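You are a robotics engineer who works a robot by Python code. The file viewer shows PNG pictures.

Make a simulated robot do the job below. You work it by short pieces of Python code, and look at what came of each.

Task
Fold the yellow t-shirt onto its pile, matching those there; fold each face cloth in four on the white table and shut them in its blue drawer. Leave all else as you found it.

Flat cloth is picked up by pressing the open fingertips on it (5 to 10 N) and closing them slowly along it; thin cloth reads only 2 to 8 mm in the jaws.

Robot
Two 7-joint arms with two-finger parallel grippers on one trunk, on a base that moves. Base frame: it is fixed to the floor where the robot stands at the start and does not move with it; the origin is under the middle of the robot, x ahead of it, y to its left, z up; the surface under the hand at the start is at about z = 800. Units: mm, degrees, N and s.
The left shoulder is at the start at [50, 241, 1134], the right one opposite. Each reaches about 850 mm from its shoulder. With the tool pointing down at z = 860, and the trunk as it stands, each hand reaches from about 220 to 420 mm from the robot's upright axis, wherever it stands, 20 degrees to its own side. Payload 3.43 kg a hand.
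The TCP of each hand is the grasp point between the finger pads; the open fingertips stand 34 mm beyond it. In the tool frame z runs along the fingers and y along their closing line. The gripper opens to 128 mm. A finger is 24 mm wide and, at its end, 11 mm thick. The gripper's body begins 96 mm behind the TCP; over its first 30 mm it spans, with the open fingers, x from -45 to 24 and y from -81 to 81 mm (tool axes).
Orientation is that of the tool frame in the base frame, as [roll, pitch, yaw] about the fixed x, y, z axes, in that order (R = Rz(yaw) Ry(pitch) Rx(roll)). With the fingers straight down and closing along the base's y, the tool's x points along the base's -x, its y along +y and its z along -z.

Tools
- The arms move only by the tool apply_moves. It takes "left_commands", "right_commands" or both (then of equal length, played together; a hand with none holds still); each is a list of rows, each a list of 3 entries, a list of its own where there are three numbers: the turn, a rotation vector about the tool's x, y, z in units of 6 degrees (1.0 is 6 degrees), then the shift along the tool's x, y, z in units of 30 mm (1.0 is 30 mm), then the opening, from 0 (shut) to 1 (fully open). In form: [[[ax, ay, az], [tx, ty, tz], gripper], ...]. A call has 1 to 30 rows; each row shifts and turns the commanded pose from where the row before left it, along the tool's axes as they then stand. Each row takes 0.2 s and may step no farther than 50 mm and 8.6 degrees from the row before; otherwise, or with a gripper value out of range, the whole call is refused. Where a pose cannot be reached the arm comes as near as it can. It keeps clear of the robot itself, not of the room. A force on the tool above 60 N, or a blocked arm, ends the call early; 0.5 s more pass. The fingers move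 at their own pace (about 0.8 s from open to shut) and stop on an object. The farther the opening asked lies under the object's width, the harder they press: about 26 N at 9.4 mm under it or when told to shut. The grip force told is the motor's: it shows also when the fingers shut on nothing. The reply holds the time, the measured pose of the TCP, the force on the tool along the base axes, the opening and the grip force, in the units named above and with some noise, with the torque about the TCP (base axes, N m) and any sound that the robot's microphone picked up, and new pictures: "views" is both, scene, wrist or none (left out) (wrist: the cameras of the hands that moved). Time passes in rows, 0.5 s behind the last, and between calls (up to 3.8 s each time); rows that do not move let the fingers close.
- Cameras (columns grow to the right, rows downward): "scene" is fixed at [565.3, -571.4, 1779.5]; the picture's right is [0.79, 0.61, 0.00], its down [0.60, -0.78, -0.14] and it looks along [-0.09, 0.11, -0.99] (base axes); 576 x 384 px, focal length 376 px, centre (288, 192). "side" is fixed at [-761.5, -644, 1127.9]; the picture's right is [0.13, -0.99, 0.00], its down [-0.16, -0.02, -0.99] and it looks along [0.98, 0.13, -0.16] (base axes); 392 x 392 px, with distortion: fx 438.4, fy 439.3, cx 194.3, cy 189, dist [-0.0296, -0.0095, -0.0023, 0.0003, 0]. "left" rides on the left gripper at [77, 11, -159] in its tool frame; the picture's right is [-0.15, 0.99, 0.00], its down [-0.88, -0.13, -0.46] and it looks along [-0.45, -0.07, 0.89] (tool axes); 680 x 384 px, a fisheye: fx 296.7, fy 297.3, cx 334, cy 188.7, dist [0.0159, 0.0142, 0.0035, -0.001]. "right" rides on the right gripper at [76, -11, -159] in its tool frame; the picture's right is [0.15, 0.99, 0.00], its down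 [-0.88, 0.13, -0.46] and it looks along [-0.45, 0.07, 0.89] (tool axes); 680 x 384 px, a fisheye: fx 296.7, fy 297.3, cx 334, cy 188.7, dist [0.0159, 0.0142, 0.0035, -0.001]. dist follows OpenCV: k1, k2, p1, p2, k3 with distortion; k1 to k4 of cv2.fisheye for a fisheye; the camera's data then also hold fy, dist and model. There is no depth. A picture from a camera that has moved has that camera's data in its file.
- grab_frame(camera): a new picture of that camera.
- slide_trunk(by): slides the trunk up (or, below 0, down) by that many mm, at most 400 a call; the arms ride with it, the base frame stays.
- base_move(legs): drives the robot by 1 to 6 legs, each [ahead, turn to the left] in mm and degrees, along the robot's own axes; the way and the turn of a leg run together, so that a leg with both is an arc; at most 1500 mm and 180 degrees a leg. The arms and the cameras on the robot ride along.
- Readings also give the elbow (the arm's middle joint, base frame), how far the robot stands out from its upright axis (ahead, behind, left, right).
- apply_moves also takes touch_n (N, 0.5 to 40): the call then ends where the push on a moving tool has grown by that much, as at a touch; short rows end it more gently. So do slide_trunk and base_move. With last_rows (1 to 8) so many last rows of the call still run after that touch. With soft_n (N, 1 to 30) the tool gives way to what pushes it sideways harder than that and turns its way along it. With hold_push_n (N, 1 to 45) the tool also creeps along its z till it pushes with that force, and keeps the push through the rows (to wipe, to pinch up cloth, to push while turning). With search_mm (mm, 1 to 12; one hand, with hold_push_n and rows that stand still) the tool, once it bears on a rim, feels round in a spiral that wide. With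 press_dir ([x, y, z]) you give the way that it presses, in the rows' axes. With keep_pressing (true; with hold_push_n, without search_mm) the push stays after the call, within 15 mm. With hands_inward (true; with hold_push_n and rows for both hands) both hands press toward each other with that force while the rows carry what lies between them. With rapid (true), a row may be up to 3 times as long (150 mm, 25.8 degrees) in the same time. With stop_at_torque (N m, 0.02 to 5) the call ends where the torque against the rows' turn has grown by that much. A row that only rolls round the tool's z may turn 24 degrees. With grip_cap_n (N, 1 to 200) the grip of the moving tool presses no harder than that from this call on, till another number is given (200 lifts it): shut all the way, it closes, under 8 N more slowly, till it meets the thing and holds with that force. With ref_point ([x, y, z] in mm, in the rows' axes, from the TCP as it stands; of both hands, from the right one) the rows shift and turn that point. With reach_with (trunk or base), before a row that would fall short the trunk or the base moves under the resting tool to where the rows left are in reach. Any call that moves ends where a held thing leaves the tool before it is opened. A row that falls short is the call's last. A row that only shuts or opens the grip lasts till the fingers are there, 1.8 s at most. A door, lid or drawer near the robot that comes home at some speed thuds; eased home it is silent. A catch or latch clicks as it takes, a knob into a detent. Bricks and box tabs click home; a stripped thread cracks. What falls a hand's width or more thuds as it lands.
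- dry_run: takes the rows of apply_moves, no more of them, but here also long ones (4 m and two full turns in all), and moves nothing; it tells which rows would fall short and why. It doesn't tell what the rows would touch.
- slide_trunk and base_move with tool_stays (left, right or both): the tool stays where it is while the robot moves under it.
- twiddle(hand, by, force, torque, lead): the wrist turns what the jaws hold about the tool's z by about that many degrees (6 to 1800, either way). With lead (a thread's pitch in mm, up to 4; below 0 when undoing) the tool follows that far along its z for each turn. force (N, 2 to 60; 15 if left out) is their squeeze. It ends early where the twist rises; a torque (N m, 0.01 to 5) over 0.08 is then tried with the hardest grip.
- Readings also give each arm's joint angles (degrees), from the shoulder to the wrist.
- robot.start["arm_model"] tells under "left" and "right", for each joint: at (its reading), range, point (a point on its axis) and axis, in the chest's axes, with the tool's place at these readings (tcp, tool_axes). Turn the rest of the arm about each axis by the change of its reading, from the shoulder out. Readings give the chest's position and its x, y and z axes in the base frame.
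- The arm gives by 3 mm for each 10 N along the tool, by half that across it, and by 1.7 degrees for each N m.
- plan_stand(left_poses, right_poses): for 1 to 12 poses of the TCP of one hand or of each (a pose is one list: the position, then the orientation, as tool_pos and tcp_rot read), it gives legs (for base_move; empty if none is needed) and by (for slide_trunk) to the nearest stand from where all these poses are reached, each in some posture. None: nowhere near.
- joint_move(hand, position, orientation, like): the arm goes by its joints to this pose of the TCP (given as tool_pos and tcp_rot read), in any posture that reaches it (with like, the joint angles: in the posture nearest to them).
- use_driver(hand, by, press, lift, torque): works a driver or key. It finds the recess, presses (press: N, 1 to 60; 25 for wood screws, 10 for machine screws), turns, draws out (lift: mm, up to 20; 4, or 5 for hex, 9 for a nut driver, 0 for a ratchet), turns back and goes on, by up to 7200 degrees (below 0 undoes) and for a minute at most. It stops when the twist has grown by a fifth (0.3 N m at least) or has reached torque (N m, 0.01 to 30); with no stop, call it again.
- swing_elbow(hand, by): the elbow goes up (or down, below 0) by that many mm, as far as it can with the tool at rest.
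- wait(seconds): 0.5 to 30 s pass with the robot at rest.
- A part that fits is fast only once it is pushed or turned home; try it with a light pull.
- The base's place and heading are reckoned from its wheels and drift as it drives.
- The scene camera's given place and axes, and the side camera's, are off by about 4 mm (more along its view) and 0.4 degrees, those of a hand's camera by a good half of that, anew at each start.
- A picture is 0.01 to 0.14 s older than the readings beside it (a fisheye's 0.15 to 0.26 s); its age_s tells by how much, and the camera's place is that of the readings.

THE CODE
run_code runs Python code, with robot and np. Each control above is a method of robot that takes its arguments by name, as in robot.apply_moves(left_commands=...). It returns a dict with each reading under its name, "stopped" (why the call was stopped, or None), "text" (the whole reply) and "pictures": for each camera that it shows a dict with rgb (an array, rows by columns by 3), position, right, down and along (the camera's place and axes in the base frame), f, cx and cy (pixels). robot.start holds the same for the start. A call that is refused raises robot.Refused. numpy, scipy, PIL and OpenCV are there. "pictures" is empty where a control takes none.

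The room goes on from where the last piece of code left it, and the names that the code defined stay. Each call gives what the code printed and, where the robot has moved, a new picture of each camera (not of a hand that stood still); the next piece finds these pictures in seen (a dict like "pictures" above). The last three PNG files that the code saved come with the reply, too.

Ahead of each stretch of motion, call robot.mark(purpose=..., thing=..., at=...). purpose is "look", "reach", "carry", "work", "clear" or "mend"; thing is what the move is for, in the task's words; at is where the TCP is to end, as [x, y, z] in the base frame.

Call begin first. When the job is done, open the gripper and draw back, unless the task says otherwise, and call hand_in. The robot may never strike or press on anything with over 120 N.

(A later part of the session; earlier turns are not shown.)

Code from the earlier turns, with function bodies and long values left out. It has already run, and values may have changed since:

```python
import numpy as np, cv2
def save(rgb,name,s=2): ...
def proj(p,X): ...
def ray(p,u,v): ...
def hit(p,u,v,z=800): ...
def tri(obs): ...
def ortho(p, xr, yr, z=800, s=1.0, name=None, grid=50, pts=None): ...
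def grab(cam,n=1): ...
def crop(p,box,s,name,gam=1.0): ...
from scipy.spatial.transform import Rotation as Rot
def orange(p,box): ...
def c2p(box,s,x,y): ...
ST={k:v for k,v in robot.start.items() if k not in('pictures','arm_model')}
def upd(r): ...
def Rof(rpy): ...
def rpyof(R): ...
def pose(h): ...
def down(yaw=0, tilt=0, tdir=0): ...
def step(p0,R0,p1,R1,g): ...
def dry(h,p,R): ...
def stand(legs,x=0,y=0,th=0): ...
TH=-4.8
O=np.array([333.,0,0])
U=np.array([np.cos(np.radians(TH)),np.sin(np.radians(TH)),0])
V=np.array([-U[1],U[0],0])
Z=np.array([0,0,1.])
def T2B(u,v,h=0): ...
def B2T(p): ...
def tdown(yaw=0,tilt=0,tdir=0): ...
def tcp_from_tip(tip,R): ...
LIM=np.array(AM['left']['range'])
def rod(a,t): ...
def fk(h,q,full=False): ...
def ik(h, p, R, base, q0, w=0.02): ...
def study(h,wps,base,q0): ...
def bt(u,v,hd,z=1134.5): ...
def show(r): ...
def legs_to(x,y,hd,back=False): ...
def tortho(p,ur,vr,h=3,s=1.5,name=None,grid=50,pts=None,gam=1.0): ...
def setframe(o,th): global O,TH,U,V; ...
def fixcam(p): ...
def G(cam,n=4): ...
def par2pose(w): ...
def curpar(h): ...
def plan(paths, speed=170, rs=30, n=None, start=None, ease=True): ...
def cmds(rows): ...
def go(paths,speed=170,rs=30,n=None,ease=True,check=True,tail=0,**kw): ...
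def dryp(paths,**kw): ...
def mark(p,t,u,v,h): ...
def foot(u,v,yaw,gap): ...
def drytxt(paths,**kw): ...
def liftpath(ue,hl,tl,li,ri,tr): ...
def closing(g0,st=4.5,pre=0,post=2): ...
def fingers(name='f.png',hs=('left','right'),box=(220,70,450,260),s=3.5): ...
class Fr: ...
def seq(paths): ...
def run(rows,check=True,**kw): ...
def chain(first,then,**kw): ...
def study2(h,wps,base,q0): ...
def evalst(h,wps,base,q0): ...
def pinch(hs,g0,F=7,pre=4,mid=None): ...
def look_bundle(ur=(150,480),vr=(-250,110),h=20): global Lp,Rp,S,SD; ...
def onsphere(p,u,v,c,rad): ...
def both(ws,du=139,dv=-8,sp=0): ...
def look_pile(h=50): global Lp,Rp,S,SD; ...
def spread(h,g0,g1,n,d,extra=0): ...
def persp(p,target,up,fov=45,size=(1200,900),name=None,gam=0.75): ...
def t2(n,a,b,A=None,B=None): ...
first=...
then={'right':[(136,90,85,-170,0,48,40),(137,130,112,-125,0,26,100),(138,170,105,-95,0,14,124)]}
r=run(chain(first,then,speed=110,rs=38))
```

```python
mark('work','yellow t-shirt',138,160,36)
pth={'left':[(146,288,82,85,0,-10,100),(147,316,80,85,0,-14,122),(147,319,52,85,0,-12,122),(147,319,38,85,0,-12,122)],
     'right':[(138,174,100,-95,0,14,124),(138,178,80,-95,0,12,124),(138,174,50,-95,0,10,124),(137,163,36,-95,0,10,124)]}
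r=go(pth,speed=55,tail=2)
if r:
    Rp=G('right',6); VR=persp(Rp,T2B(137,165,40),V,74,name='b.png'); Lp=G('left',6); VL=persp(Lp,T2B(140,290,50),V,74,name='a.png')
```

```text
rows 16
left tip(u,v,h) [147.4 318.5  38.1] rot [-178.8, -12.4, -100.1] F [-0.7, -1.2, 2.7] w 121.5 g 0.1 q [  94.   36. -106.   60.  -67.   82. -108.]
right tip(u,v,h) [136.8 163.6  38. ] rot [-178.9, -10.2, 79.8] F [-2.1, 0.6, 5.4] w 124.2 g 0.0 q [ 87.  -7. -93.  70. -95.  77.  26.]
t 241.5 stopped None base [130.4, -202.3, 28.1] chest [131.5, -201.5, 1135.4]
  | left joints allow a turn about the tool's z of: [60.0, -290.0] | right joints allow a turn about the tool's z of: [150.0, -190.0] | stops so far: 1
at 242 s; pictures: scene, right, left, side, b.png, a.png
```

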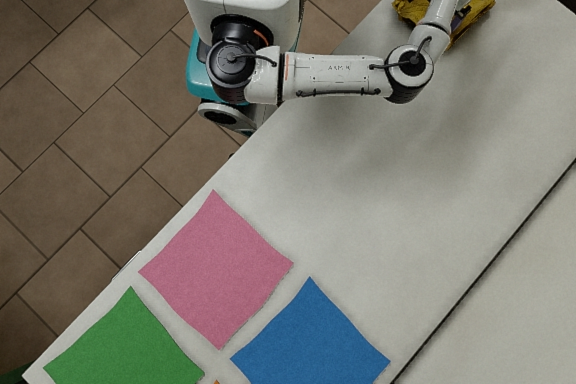

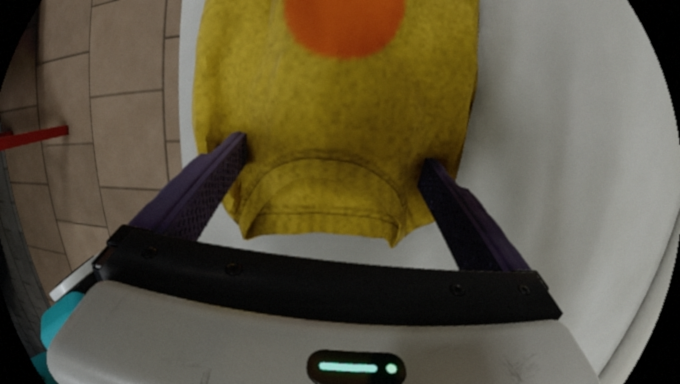

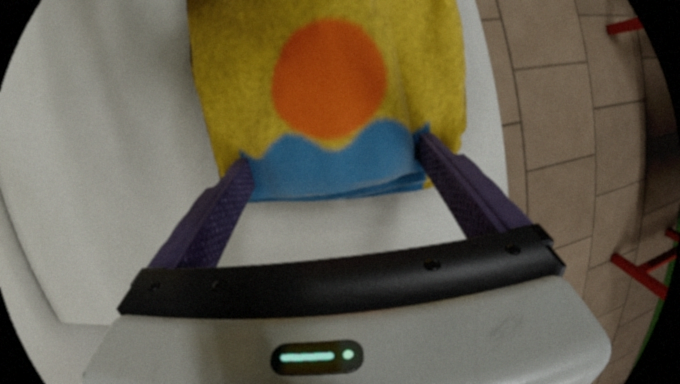

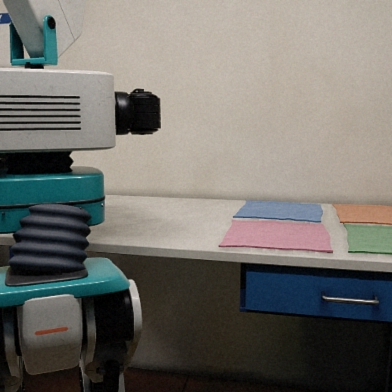

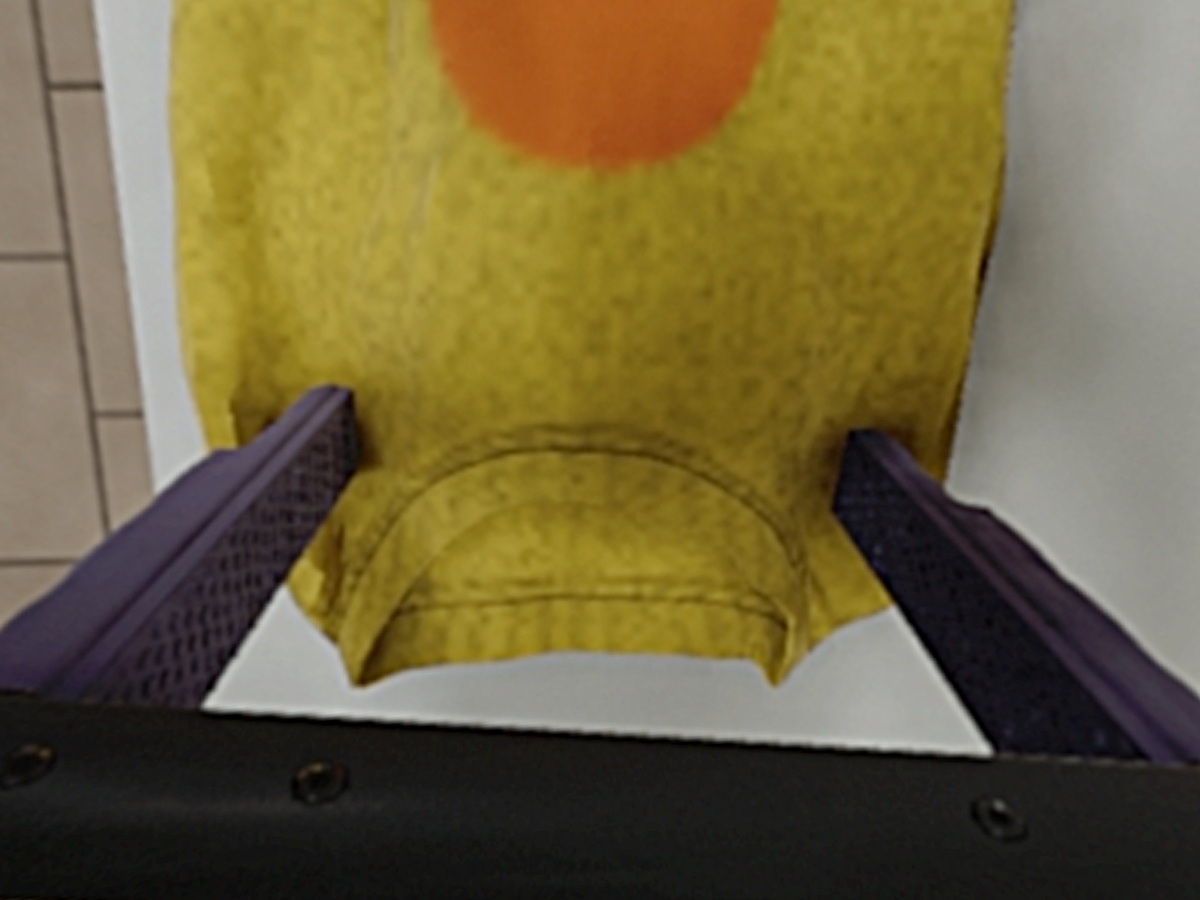

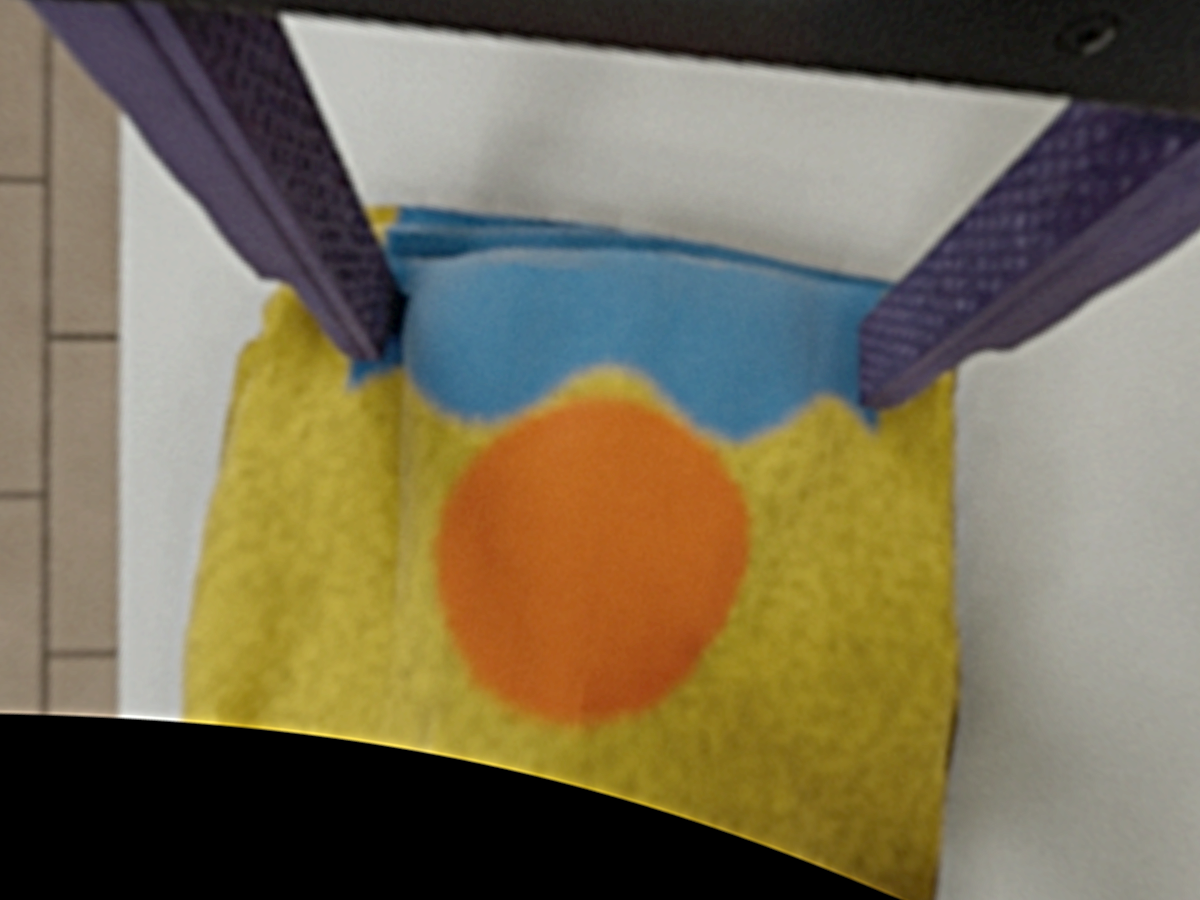

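```python
mark('clear','yellow t-shirt',120,130,130)
pth={'left':[(147,322,90,85,0,-12,122),(140,270,140,85,0,-2,100),(125,150,140,85,0,18,60)],
     'right':[(137,158,80,-95,0,10,124),(220,90,125,-115,0,5,90),(350,20,110,-150,0,0,40)]}
r=go(pth,speed=150,rs=38)
if r:
    Rp=G('right',8); Lp=G('left',8); S=G('scene',8)
    VR=persp(Rp,T2B(150,225,45),Z,46,name='a.png'); VL=persp(Lp,T2B(140,220,45),Z,56,name='b.png'); crop(S,(385,0,515,65),9,'c.png',0.7)
```

```text
rows 13
left tip(u,v,h) [125.1 149.8 138.6] rot [178.4, 18.1, -99.7] F [0.1, 0.7, 0.6] w 59.7 g 0.2 q [ 118.   23. -111.  106.  -80.   87.  -50.]
right tip(u,v,h) [350.9  20.5 108.7] rot [179.8, -0.1, 25.3] F [-1.9, -0.9, -0.2] w 40.5 g 0.0 q [ 95.  15. -90.  63. -86.  93.  51.]
t 244.6 stopped None base [130.4, -202.3, 28.1] chest [131.7, -201.1, 1135.9]
  | left joints allow a turn about the tool's z of: [120.0, -240.0] | right joints allow a turn about the tool's z of: [120.0, -220.0] | stops so far: 1
at 245 s; pictures: scene, right, left, side, a.png, b.png, c.png
```

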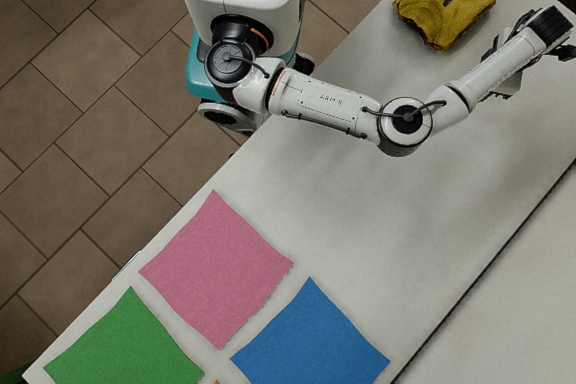

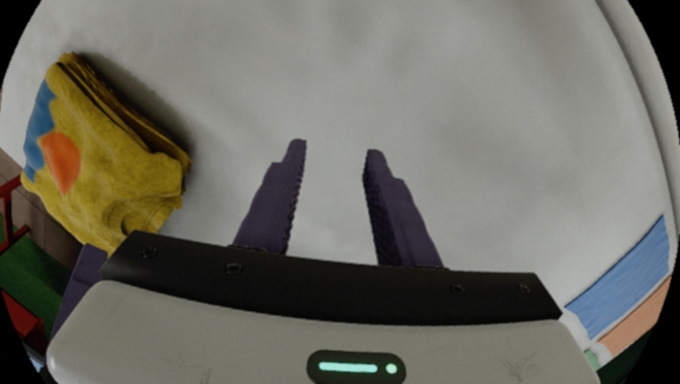

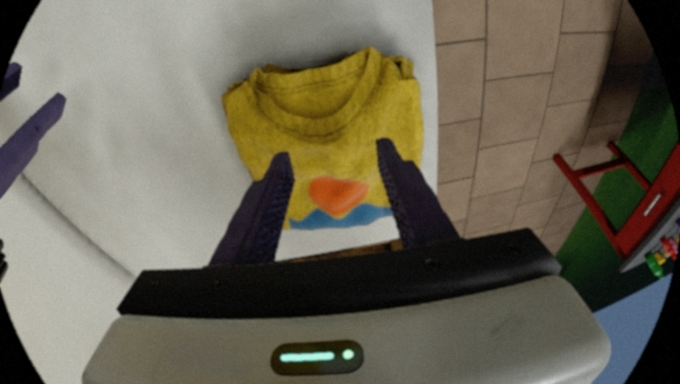

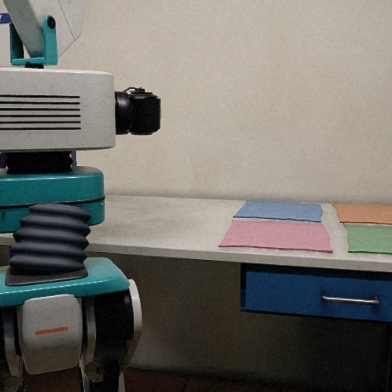

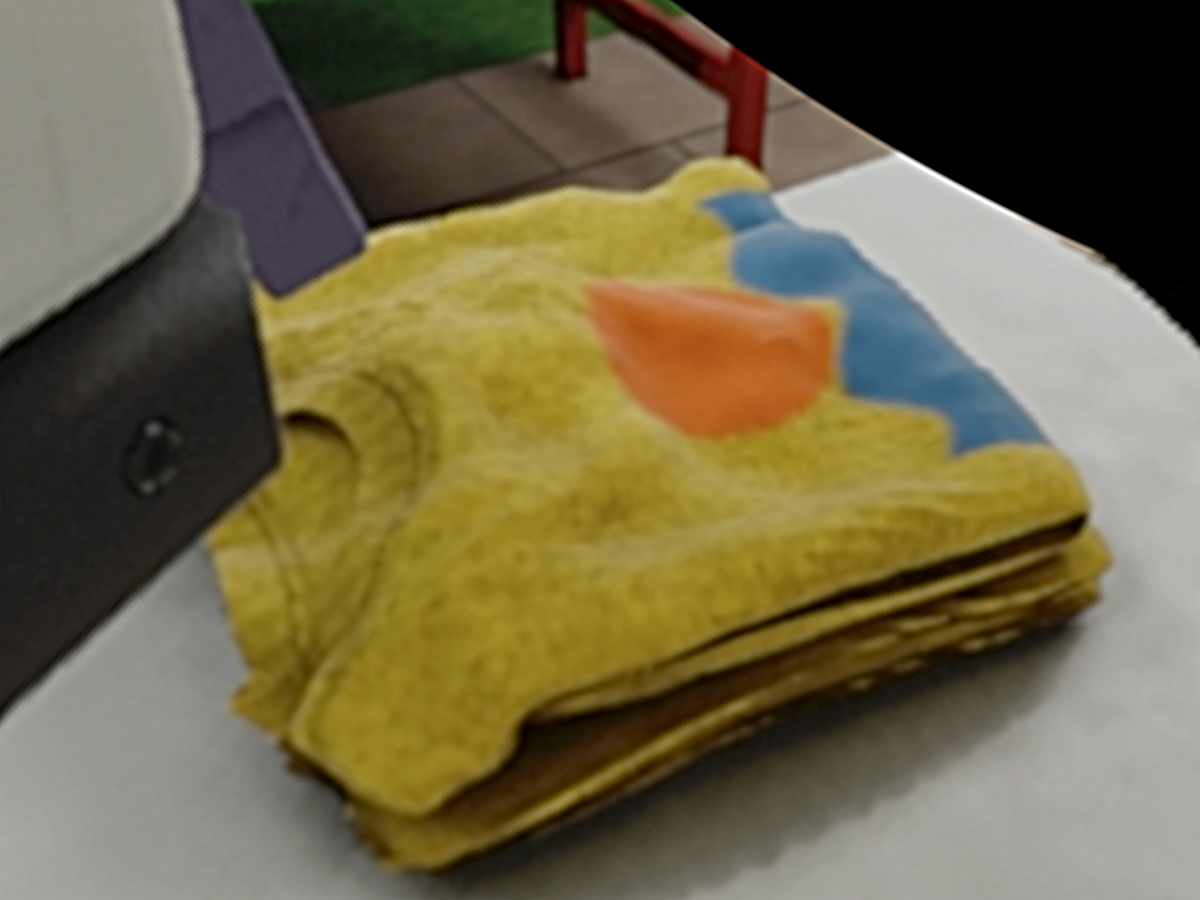

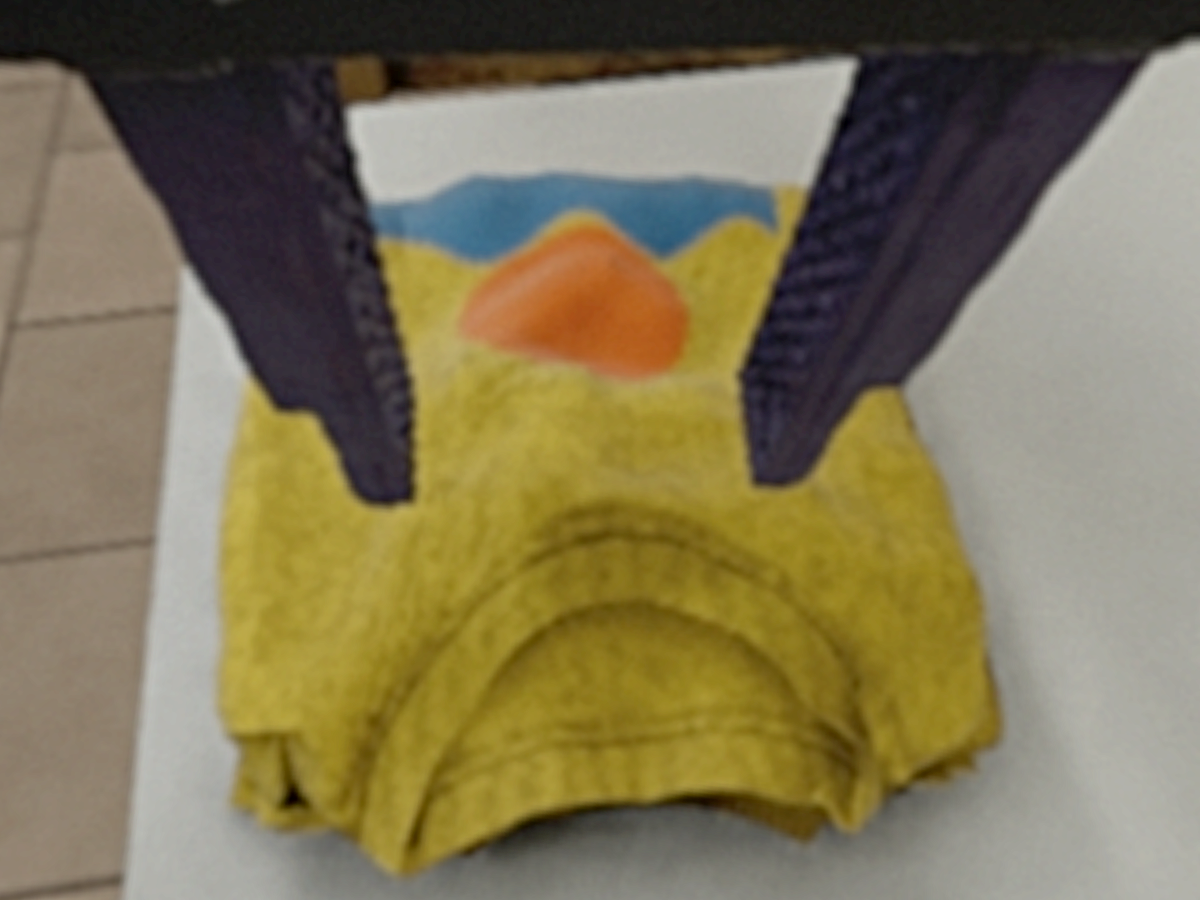

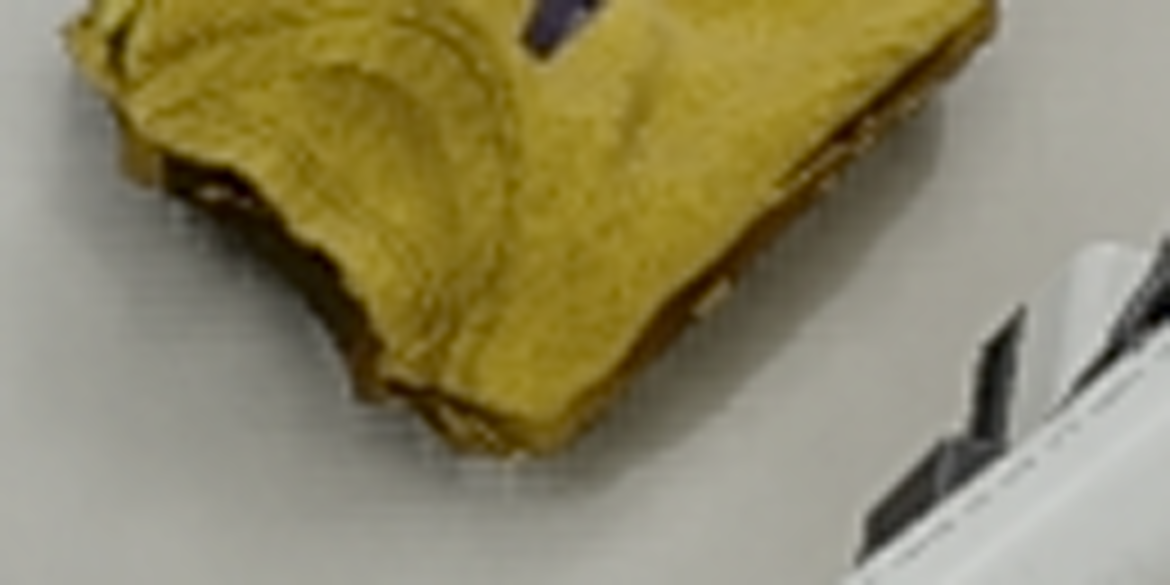

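```python
S=G('scene',3); D=G('side',3)
from PIL import Image
Image.fromarray(S['rgb'].astype(np.uint8)).resize((1152,768),Image.LANCZOS).save('scene.png')
Image.fromarray(D['rgb'].astype(np.uint8)).resize((1176,1176),Image.LANCZOS).save('side.png')
import inspect
print(ST.keys())
```

```text
dict_keys(['stopped', 'text', 'clock', 'left_tool_pos', 'left_tcp_rot', 'left_contact_force', 'left_ft_torque', 'left_width', 'left_grasp_force', 'left_joint angles', 'left_elbow', 'right_tool_pos', 'right_tcp_rot', 'right_contact_force', 'right_ft_torque', 'right_width', 'right_grasp_force', 'right_joint angles', 'right_elbow', 'trunk travel left (down, up)', 'robot x, y, heading', 'stands out', 'chest position', 'chest axes', "left joints allow a turn about the tool's z of", "right joints allow a turn about the tool's z of", 'left_mean force', 'right_mean force', 'stops so far', 'stopped in leg 1', 'left_still pressing with'])
at 245 s; pictures: scene.png, side.png
```

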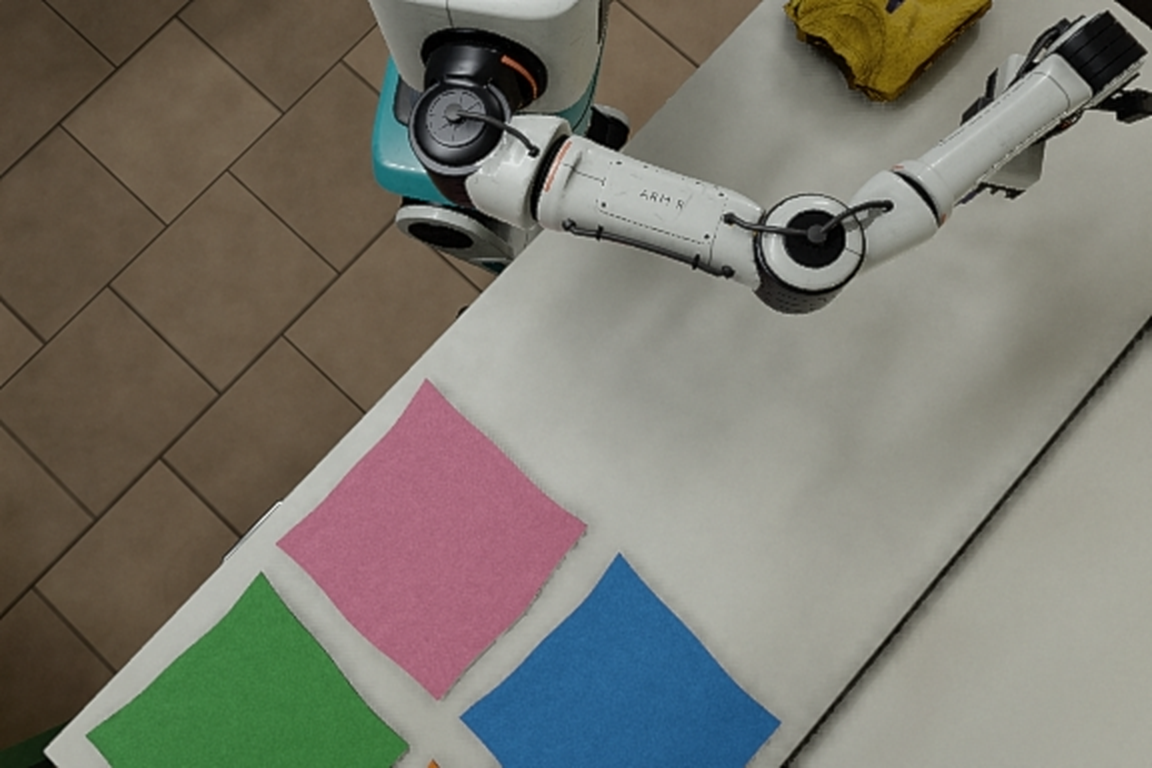

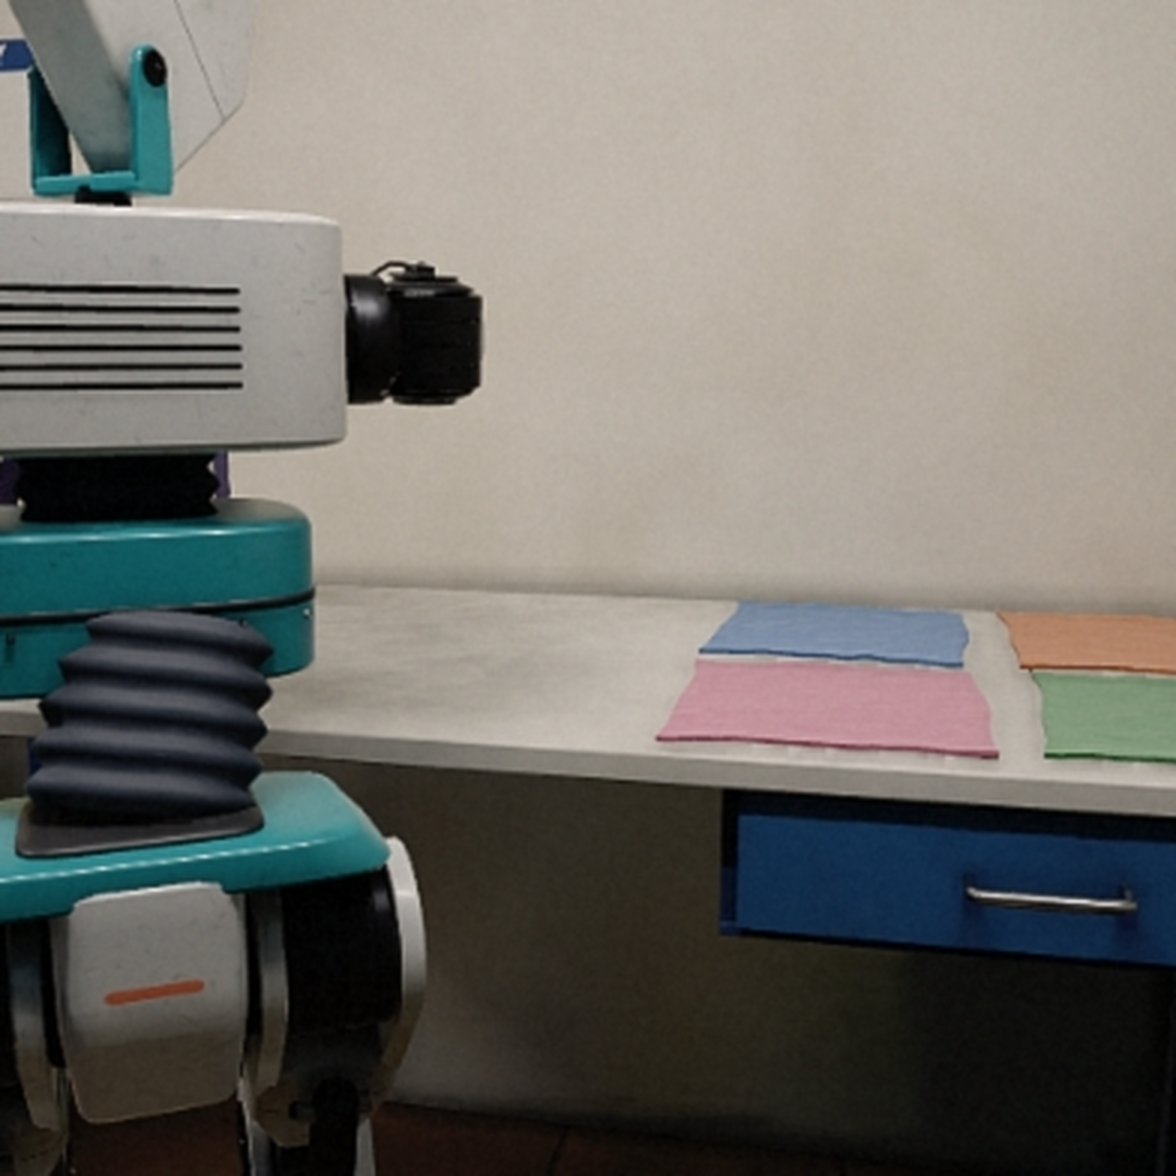

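```python
L=G('left',3); R=G('right',3)
crop(L,(0,0,680,384),2,'L.png',0.8); crop(R,(0,0,680,384),2,'R.png',0.8)
tortho(S,(-100,700),(-1300,300),3,0.9,'ort.png')
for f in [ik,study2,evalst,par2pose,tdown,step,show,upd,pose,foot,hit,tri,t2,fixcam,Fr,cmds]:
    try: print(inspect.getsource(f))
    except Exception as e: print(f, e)
print(O,TH, ST['stands out'], ST['trunk travel left (down, up)'])
```

```text
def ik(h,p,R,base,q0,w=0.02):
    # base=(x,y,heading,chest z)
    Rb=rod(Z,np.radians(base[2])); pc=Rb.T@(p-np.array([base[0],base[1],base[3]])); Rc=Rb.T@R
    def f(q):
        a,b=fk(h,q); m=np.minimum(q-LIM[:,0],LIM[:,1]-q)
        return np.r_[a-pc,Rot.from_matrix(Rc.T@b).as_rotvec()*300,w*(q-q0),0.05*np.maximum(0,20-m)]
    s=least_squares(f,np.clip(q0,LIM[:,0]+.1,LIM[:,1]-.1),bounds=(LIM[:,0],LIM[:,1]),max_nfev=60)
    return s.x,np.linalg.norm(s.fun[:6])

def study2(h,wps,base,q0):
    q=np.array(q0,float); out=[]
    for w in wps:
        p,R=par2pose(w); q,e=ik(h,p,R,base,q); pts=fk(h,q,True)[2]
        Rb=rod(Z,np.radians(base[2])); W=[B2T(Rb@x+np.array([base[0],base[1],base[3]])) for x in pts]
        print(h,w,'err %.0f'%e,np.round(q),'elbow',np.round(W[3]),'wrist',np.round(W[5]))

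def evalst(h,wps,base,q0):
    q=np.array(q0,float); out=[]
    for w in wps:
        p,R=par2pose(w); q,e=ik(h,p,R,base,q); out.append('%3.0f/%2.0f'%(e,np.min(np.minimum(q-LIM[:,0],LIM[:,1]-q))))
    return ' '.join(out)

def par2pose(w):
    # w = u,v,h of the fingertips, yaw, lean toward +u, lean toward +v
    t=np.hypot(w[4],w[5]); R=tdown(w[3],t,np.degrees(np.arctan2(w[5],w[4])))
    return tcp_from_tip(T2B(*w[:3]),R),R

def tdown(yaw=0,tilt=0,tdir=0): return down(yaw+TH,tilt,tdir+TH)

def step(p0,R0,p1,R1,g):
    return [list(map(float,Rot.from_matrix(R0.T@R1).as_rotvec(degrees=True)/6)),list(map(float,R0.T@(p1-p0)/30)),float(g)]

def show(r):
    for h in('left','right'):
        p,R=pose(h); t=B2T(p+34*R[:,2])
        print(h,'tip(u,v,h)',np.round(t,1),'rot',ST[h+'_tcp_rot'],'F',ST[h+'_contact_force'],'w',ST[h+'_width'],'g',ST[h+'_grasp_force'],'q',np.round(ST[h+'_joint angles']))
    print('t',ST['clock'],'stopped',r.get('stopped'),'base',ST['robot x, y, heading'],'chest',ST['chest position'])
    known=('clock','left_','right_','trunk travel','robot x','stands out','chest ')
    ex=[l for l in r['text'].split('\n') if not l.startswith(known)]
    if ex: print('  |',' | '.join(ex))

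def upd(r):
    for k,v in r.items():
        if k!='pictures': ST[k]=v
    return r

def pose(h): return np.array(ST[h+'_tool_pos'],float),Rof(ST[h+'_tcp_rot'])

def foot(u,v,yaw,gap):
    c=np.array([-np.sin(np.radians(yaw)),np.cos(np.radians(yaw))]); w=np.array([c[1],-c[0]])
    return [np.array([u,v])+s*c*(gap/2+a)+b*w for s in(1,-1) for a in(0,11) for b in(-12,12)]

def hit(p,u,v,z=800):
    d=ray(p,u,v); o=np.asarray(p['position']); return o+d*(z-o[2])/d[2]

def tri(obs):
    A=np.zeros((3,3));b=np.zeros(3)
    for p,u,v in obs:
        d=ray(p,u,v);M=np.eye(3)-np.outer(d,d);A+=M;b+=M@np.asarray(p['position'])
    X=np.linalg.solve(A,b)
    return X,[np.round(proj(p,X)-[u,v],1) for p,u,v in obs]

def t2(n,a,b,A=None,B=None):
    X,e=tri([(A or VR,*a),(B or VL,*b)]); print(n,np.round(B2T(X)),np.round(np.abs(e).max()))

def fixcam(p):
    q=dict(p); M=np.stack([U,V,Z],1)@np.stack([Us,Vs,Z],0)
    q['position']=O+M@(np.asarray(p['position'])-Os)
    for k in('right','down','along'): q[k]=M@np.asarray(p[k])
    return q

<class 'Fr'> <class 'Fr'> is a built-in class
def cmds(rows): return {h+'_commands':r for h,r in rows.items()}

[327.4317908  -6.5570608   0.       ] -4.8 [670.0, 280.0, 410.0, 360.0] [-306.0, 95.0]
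at 245 s; pictures: L.png, R.png, ort.png
```

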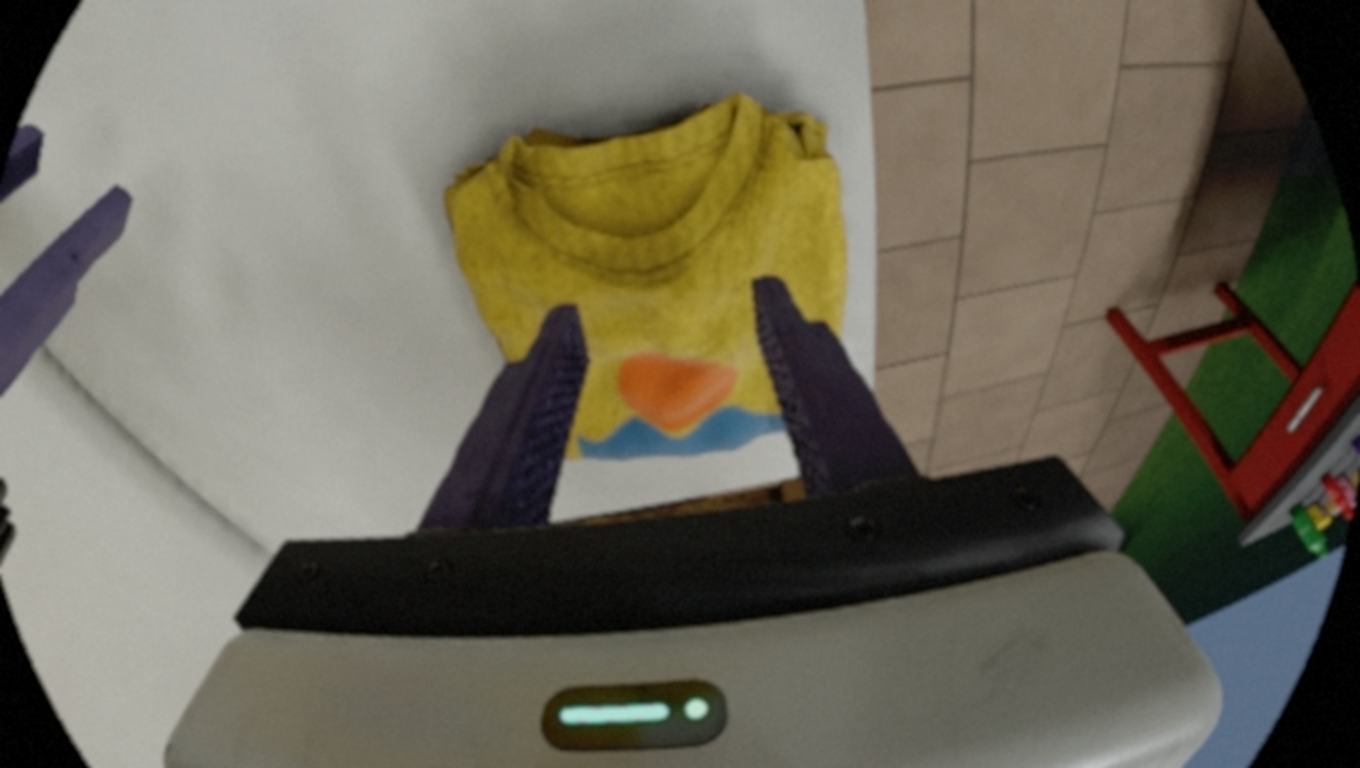

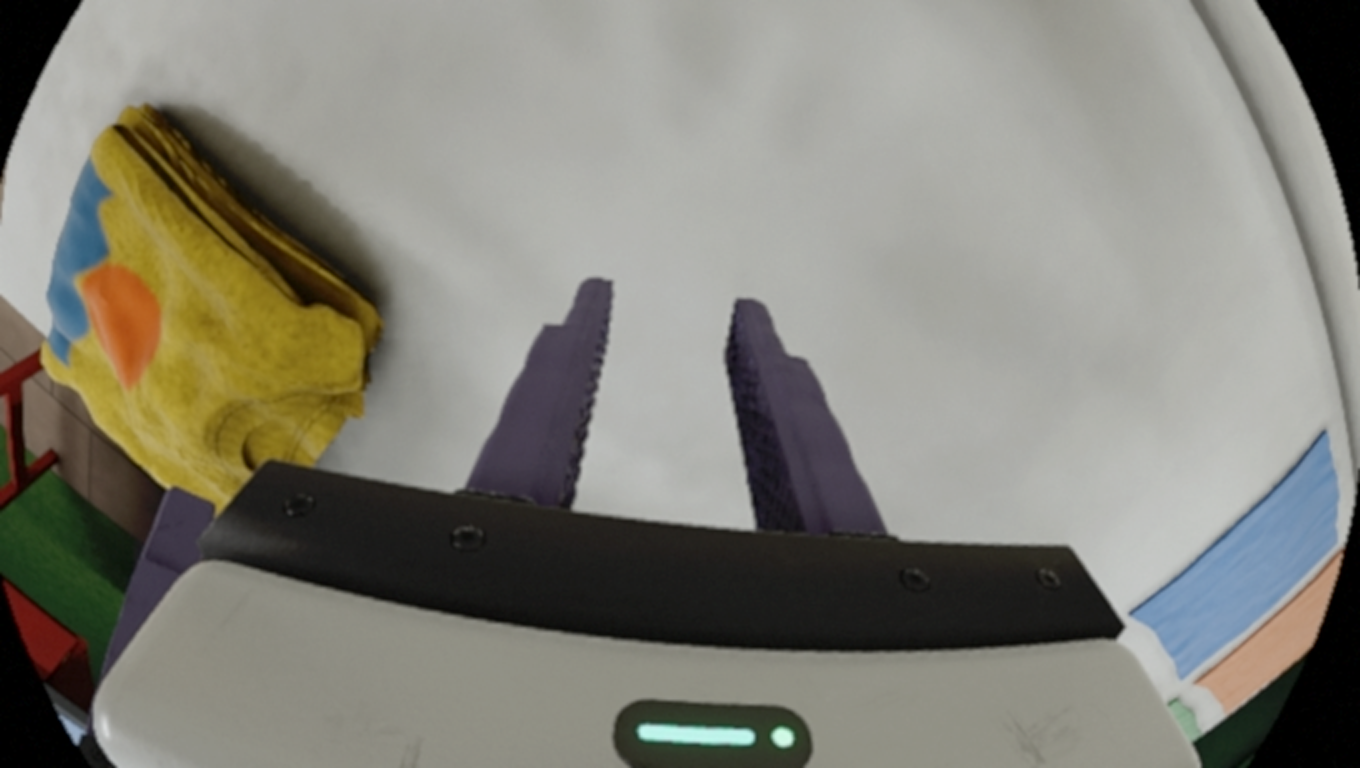

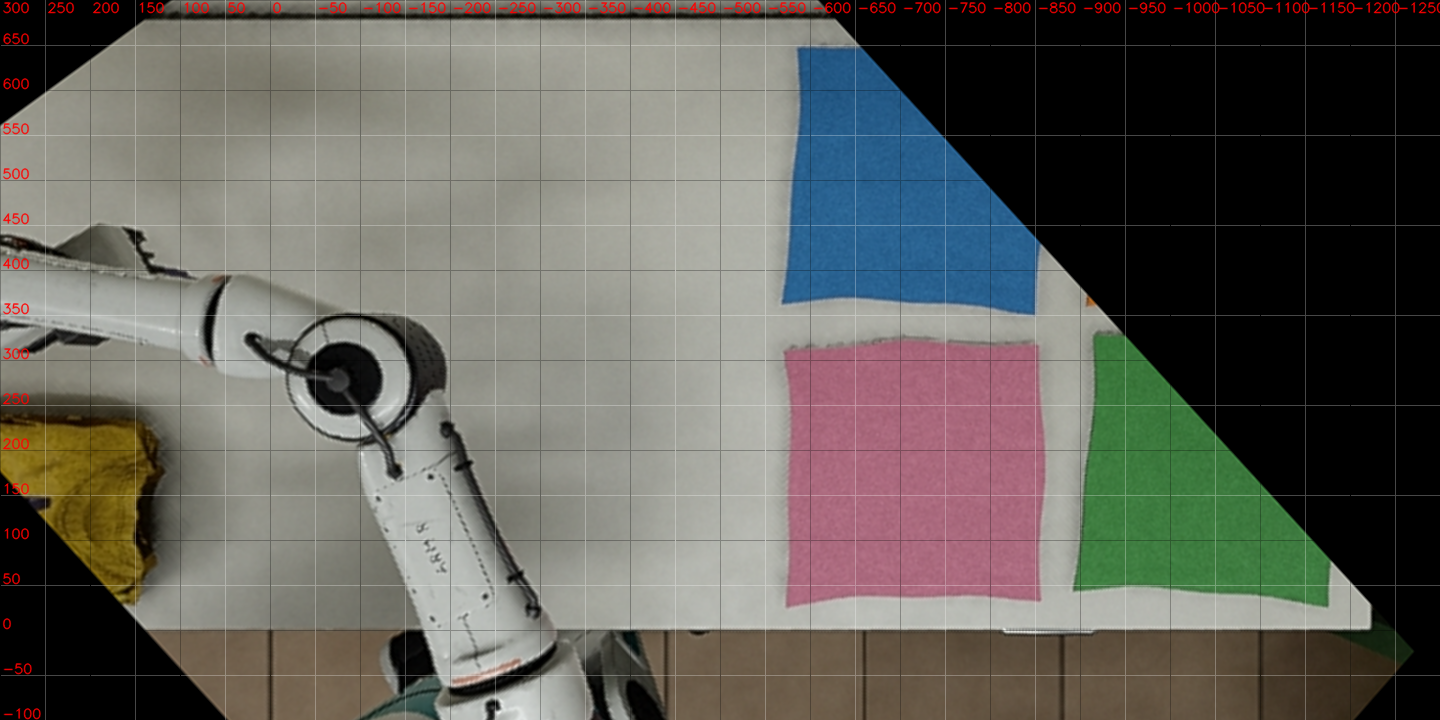

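```python
def P6(w):
    p,R=par2pose(w); return [float(x) for x in p]+[float(x) for x in Rot.from_matrix(R).as_euler('xyz',degrees=True)]
def endof(legs):
    x,y,h=ST['robot x, y, heading']
    for d,a in legs:
        if abs(a)<1e-6: c=d
        else: c=d*np.sin(np.radians(a/2))/np.radians(a/2)
        x+=c*np.cos(np.radians(h+a/2)); y+=c*np.sin(np.radians(h+a/2)); h+=a
    t=B2T([x,y,800]); return np.round([t[0],t[1],h-TH],1)
for uu in (350,430,480,520):
  for vc in (-760,-880):
    r=robot.plan_stand(left_poses=[P6((uu,vc+240,5,90,0,0,30))],right_poses=[P6((uu,vc-240,5,-90,0,0,30))])
    print(uu,vc,r.get('legs'),r.get('by'), endof(r['legs']) if r.get('legs') else r['text'][:200])
crop(D,(230,250,392,392),7,'d.png',0.55)
crop(S,(0,220,200,384),6,'s.png',0.6)
```

```text
350 -760 [[0.0, 59.0], [-437.3, 0.0], [0.0, -89.0]] 0.0 [-165.5 -648.6    2.9]
350 -880 [[0.0, 58.0], [-707.5, 0.0], [0.0, -88.0]] 0.0 [-168.8 -919.     2.9]
430 -760 [[0.0, 59.0], [-437.3, 0.0], [0.0, -89.0]] 0.0 [-165.5 -648.6    2.9]
430 -880 [[0.0, 58.0], [-707.5, 0.0], [0.0, -88.0]] 0.0 [-168.8 -919.     2.9]
480 -760 None None legs: None
by: None
480 -880 None None legs: None
by: None
520 -760 None None legs: None
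by: None
520 -880 None None legs: None
by: None
at 245 s; pictures: scene, side, d.png, s.png
```

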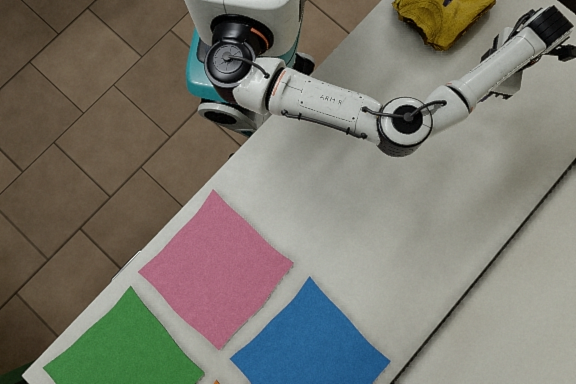

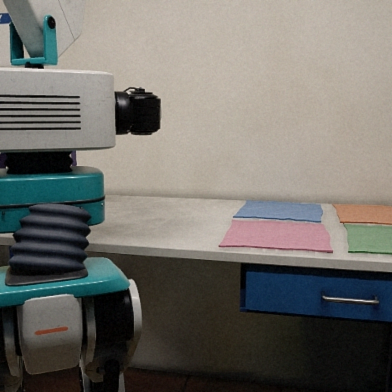

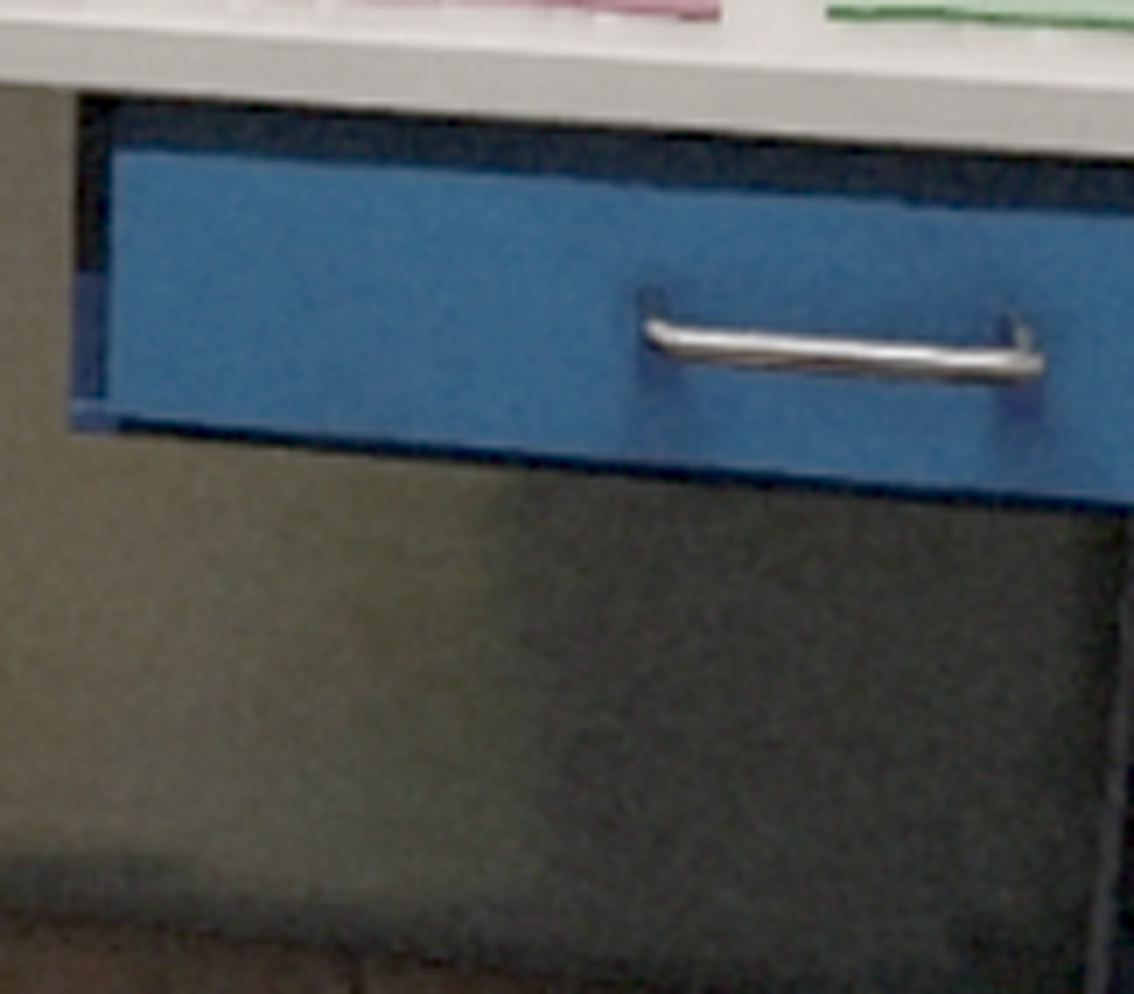

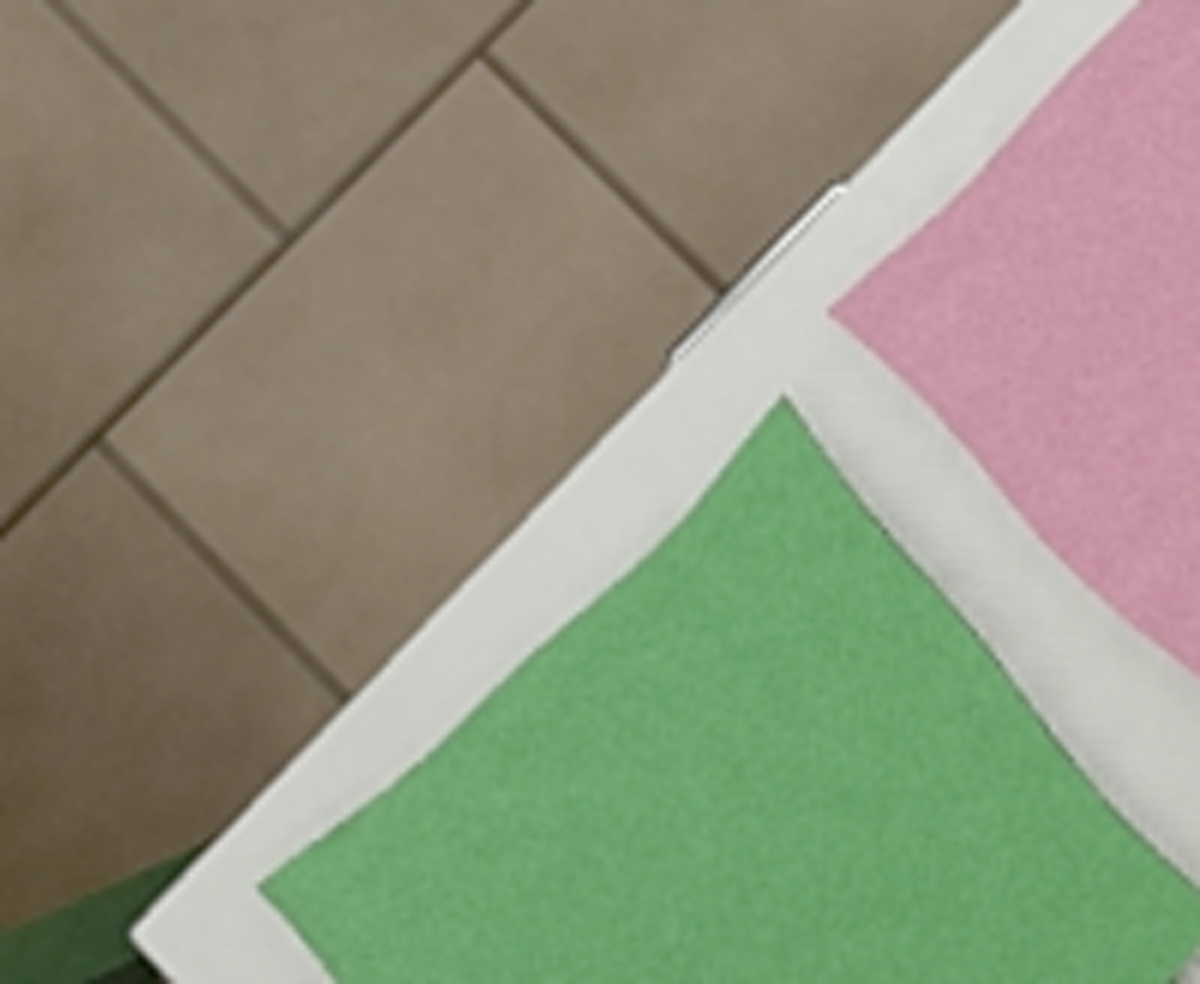

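```python
for n,a,b in [('handle L',(842/6,220+190/6),(230+650/7,250+330/7)),('handle R',(677/6,220+358/6),(230+1038/7,250+363/7)),('pink NR',(828/6,220+312/6),(230+719/7,250+20/7)),('green NL',(784/6,220+395/6),(230+828/7,250+18/7))]:
    X,e=tri([(S,a[0]-.5,a[1]-.5),(D,b[0]-.5,b[1]-.5)]); print(n,np.round(B2T(X)),e)
def hitu(p,px,py,u):
    d=ray(p,px,py); o=np.asarray(p['position']); t=(u-(o-O)@U)/(d@U); return np.round(B2T(o+t*d))
for n,b in [('front TL',(112,100)),('front BL',(108,420)),('box BL',(70,432)),('front B right',(1130,500)),('table under',(600,125)),('leg',(1100,800))]:
    print(n,[hitu(D,230+b[0]/7-.5,250+b[1]/7-.5,u) for u in (0,20,40)])
qL=ST['left_joint angles']; qR=ST['right_joint angles']; print(LIM)
for st in [(-180,-850,0),(-220,-850,0),(-260,-850,0)]:
    b=bt(*st); print(st)
    for nm,vl,vr in [('pink',-592,-843),('green',-912,-1165)]:
        for yl,yr in [(90,-90),(270,-270)]:
            print(nm,yl,'L',evalst('left',[(u,vl,h,yl,0,0,30) for u,h in [(300,5),(170,130),(45,10),(10,10)]],b,qL),' R',evalst('right',[(u,vr,h,yr,0,0,30) for u,h in [(300,5),(170,130),(45,10),(10,10)]],b,qR))
```

```text
handle L [ -25. -832.  -90.] [array([ 2.4, -2.3]), array([ 3.7, -0.6])]
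handle R [ -27. -948.  -93.] [array([-0.,  0.]), array([-0.,  0.])]
pink NR [  33. -851.    1.] [array([ 1.5, -1.4]), array([ 2. , -0.5])]
green NL [  44. -888.    1.] [array([ 1.4, -1.2]), array([ 1.8, -0.5])]
front TL [array([  -0., -638.,  -32.]), array([  20., -636.,  -39.]), array([  40., -634.,  -46.])]
front BL [array([  -0., -639., -153.]), array([  20., -637., -162.]), array([  40., -636., -172.])]
box BL [array([  -0., -626., -159.]), array([  20., -623., -168.]), array([  40., -621., -178.])]
front B right [array([  -0., -987., -151.]), array([  20., -991., -160.]), array([  40., -996., -169.])]
table under [array([  -0., -805.,  -30.]), array([  20., -807.,  -37.]), array([  40., -808.,  -43.])]
leg [array([  -0., -986., -263.]), array([  20., -991., -274.]), array([  40., -996., -285.])]
[[ -66.  170.]
 [ -23.  147.]
 [-147.  147.]
 [   2.  144.]
 [-164.  164.]
 [-115.  115.]
 [-172.  172.]]
(-180, -850, 0)
pink 90 L   0/28   0/17  34/ 0  60/ 0  R   0/31   0/23   0/17   0/13
pink 270 L 116/ 0  96/ 0  59/ 0  77/ 0  R   0/13   0/ 2   8/ 0  19/ 0
green 90 L   0/19   0/25   0/17   0/14  R   0/34   0/17  23/ 0  47/ 0
green 270 L  79/ 0   7/ 0   0/20   0/18  R   0/33   0/17  23/ 0  47/ 0
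(-220, -850, 0)
pink 90 L   0/30   0/26   3/ 0  30/ 0  R   0/27   0/22   0/22   0/18
pink 270 L 132/ 0 122/ 0  48/ 0  57/ 0  R   0/21   0/ 0   0/ 1   6/ 0
green 90 L   0/15   0/25   0/20   0/18  R   0/33   0/18   0/ 1  20/ 0
green 270 L 101/ 0  33/ 0   0/13   0/20  R   0/33   0/18   0/ 1  20/ 0
(-260, -850, 0)
pink 90 L   0/32   0/29   0/ 7   0/ 0  R   0/22   0/21   0/29   0/23
pink 270 L 147/ 0 136/ 0  53/ 0  47/ 0  R   0/22   0/ 4   0/ 0   0/ 0
green 90 L   0/ 8   0/24   0/22   0/21  R   0/33   0/18   0/ 9   0/ 2
green 270 L 122/ 0  59/ 0   0/ 6   0/13  R   0/33   0/18   0/ 9   0/ 2
at 245 s; pictures: none, as the robot has not moved
```

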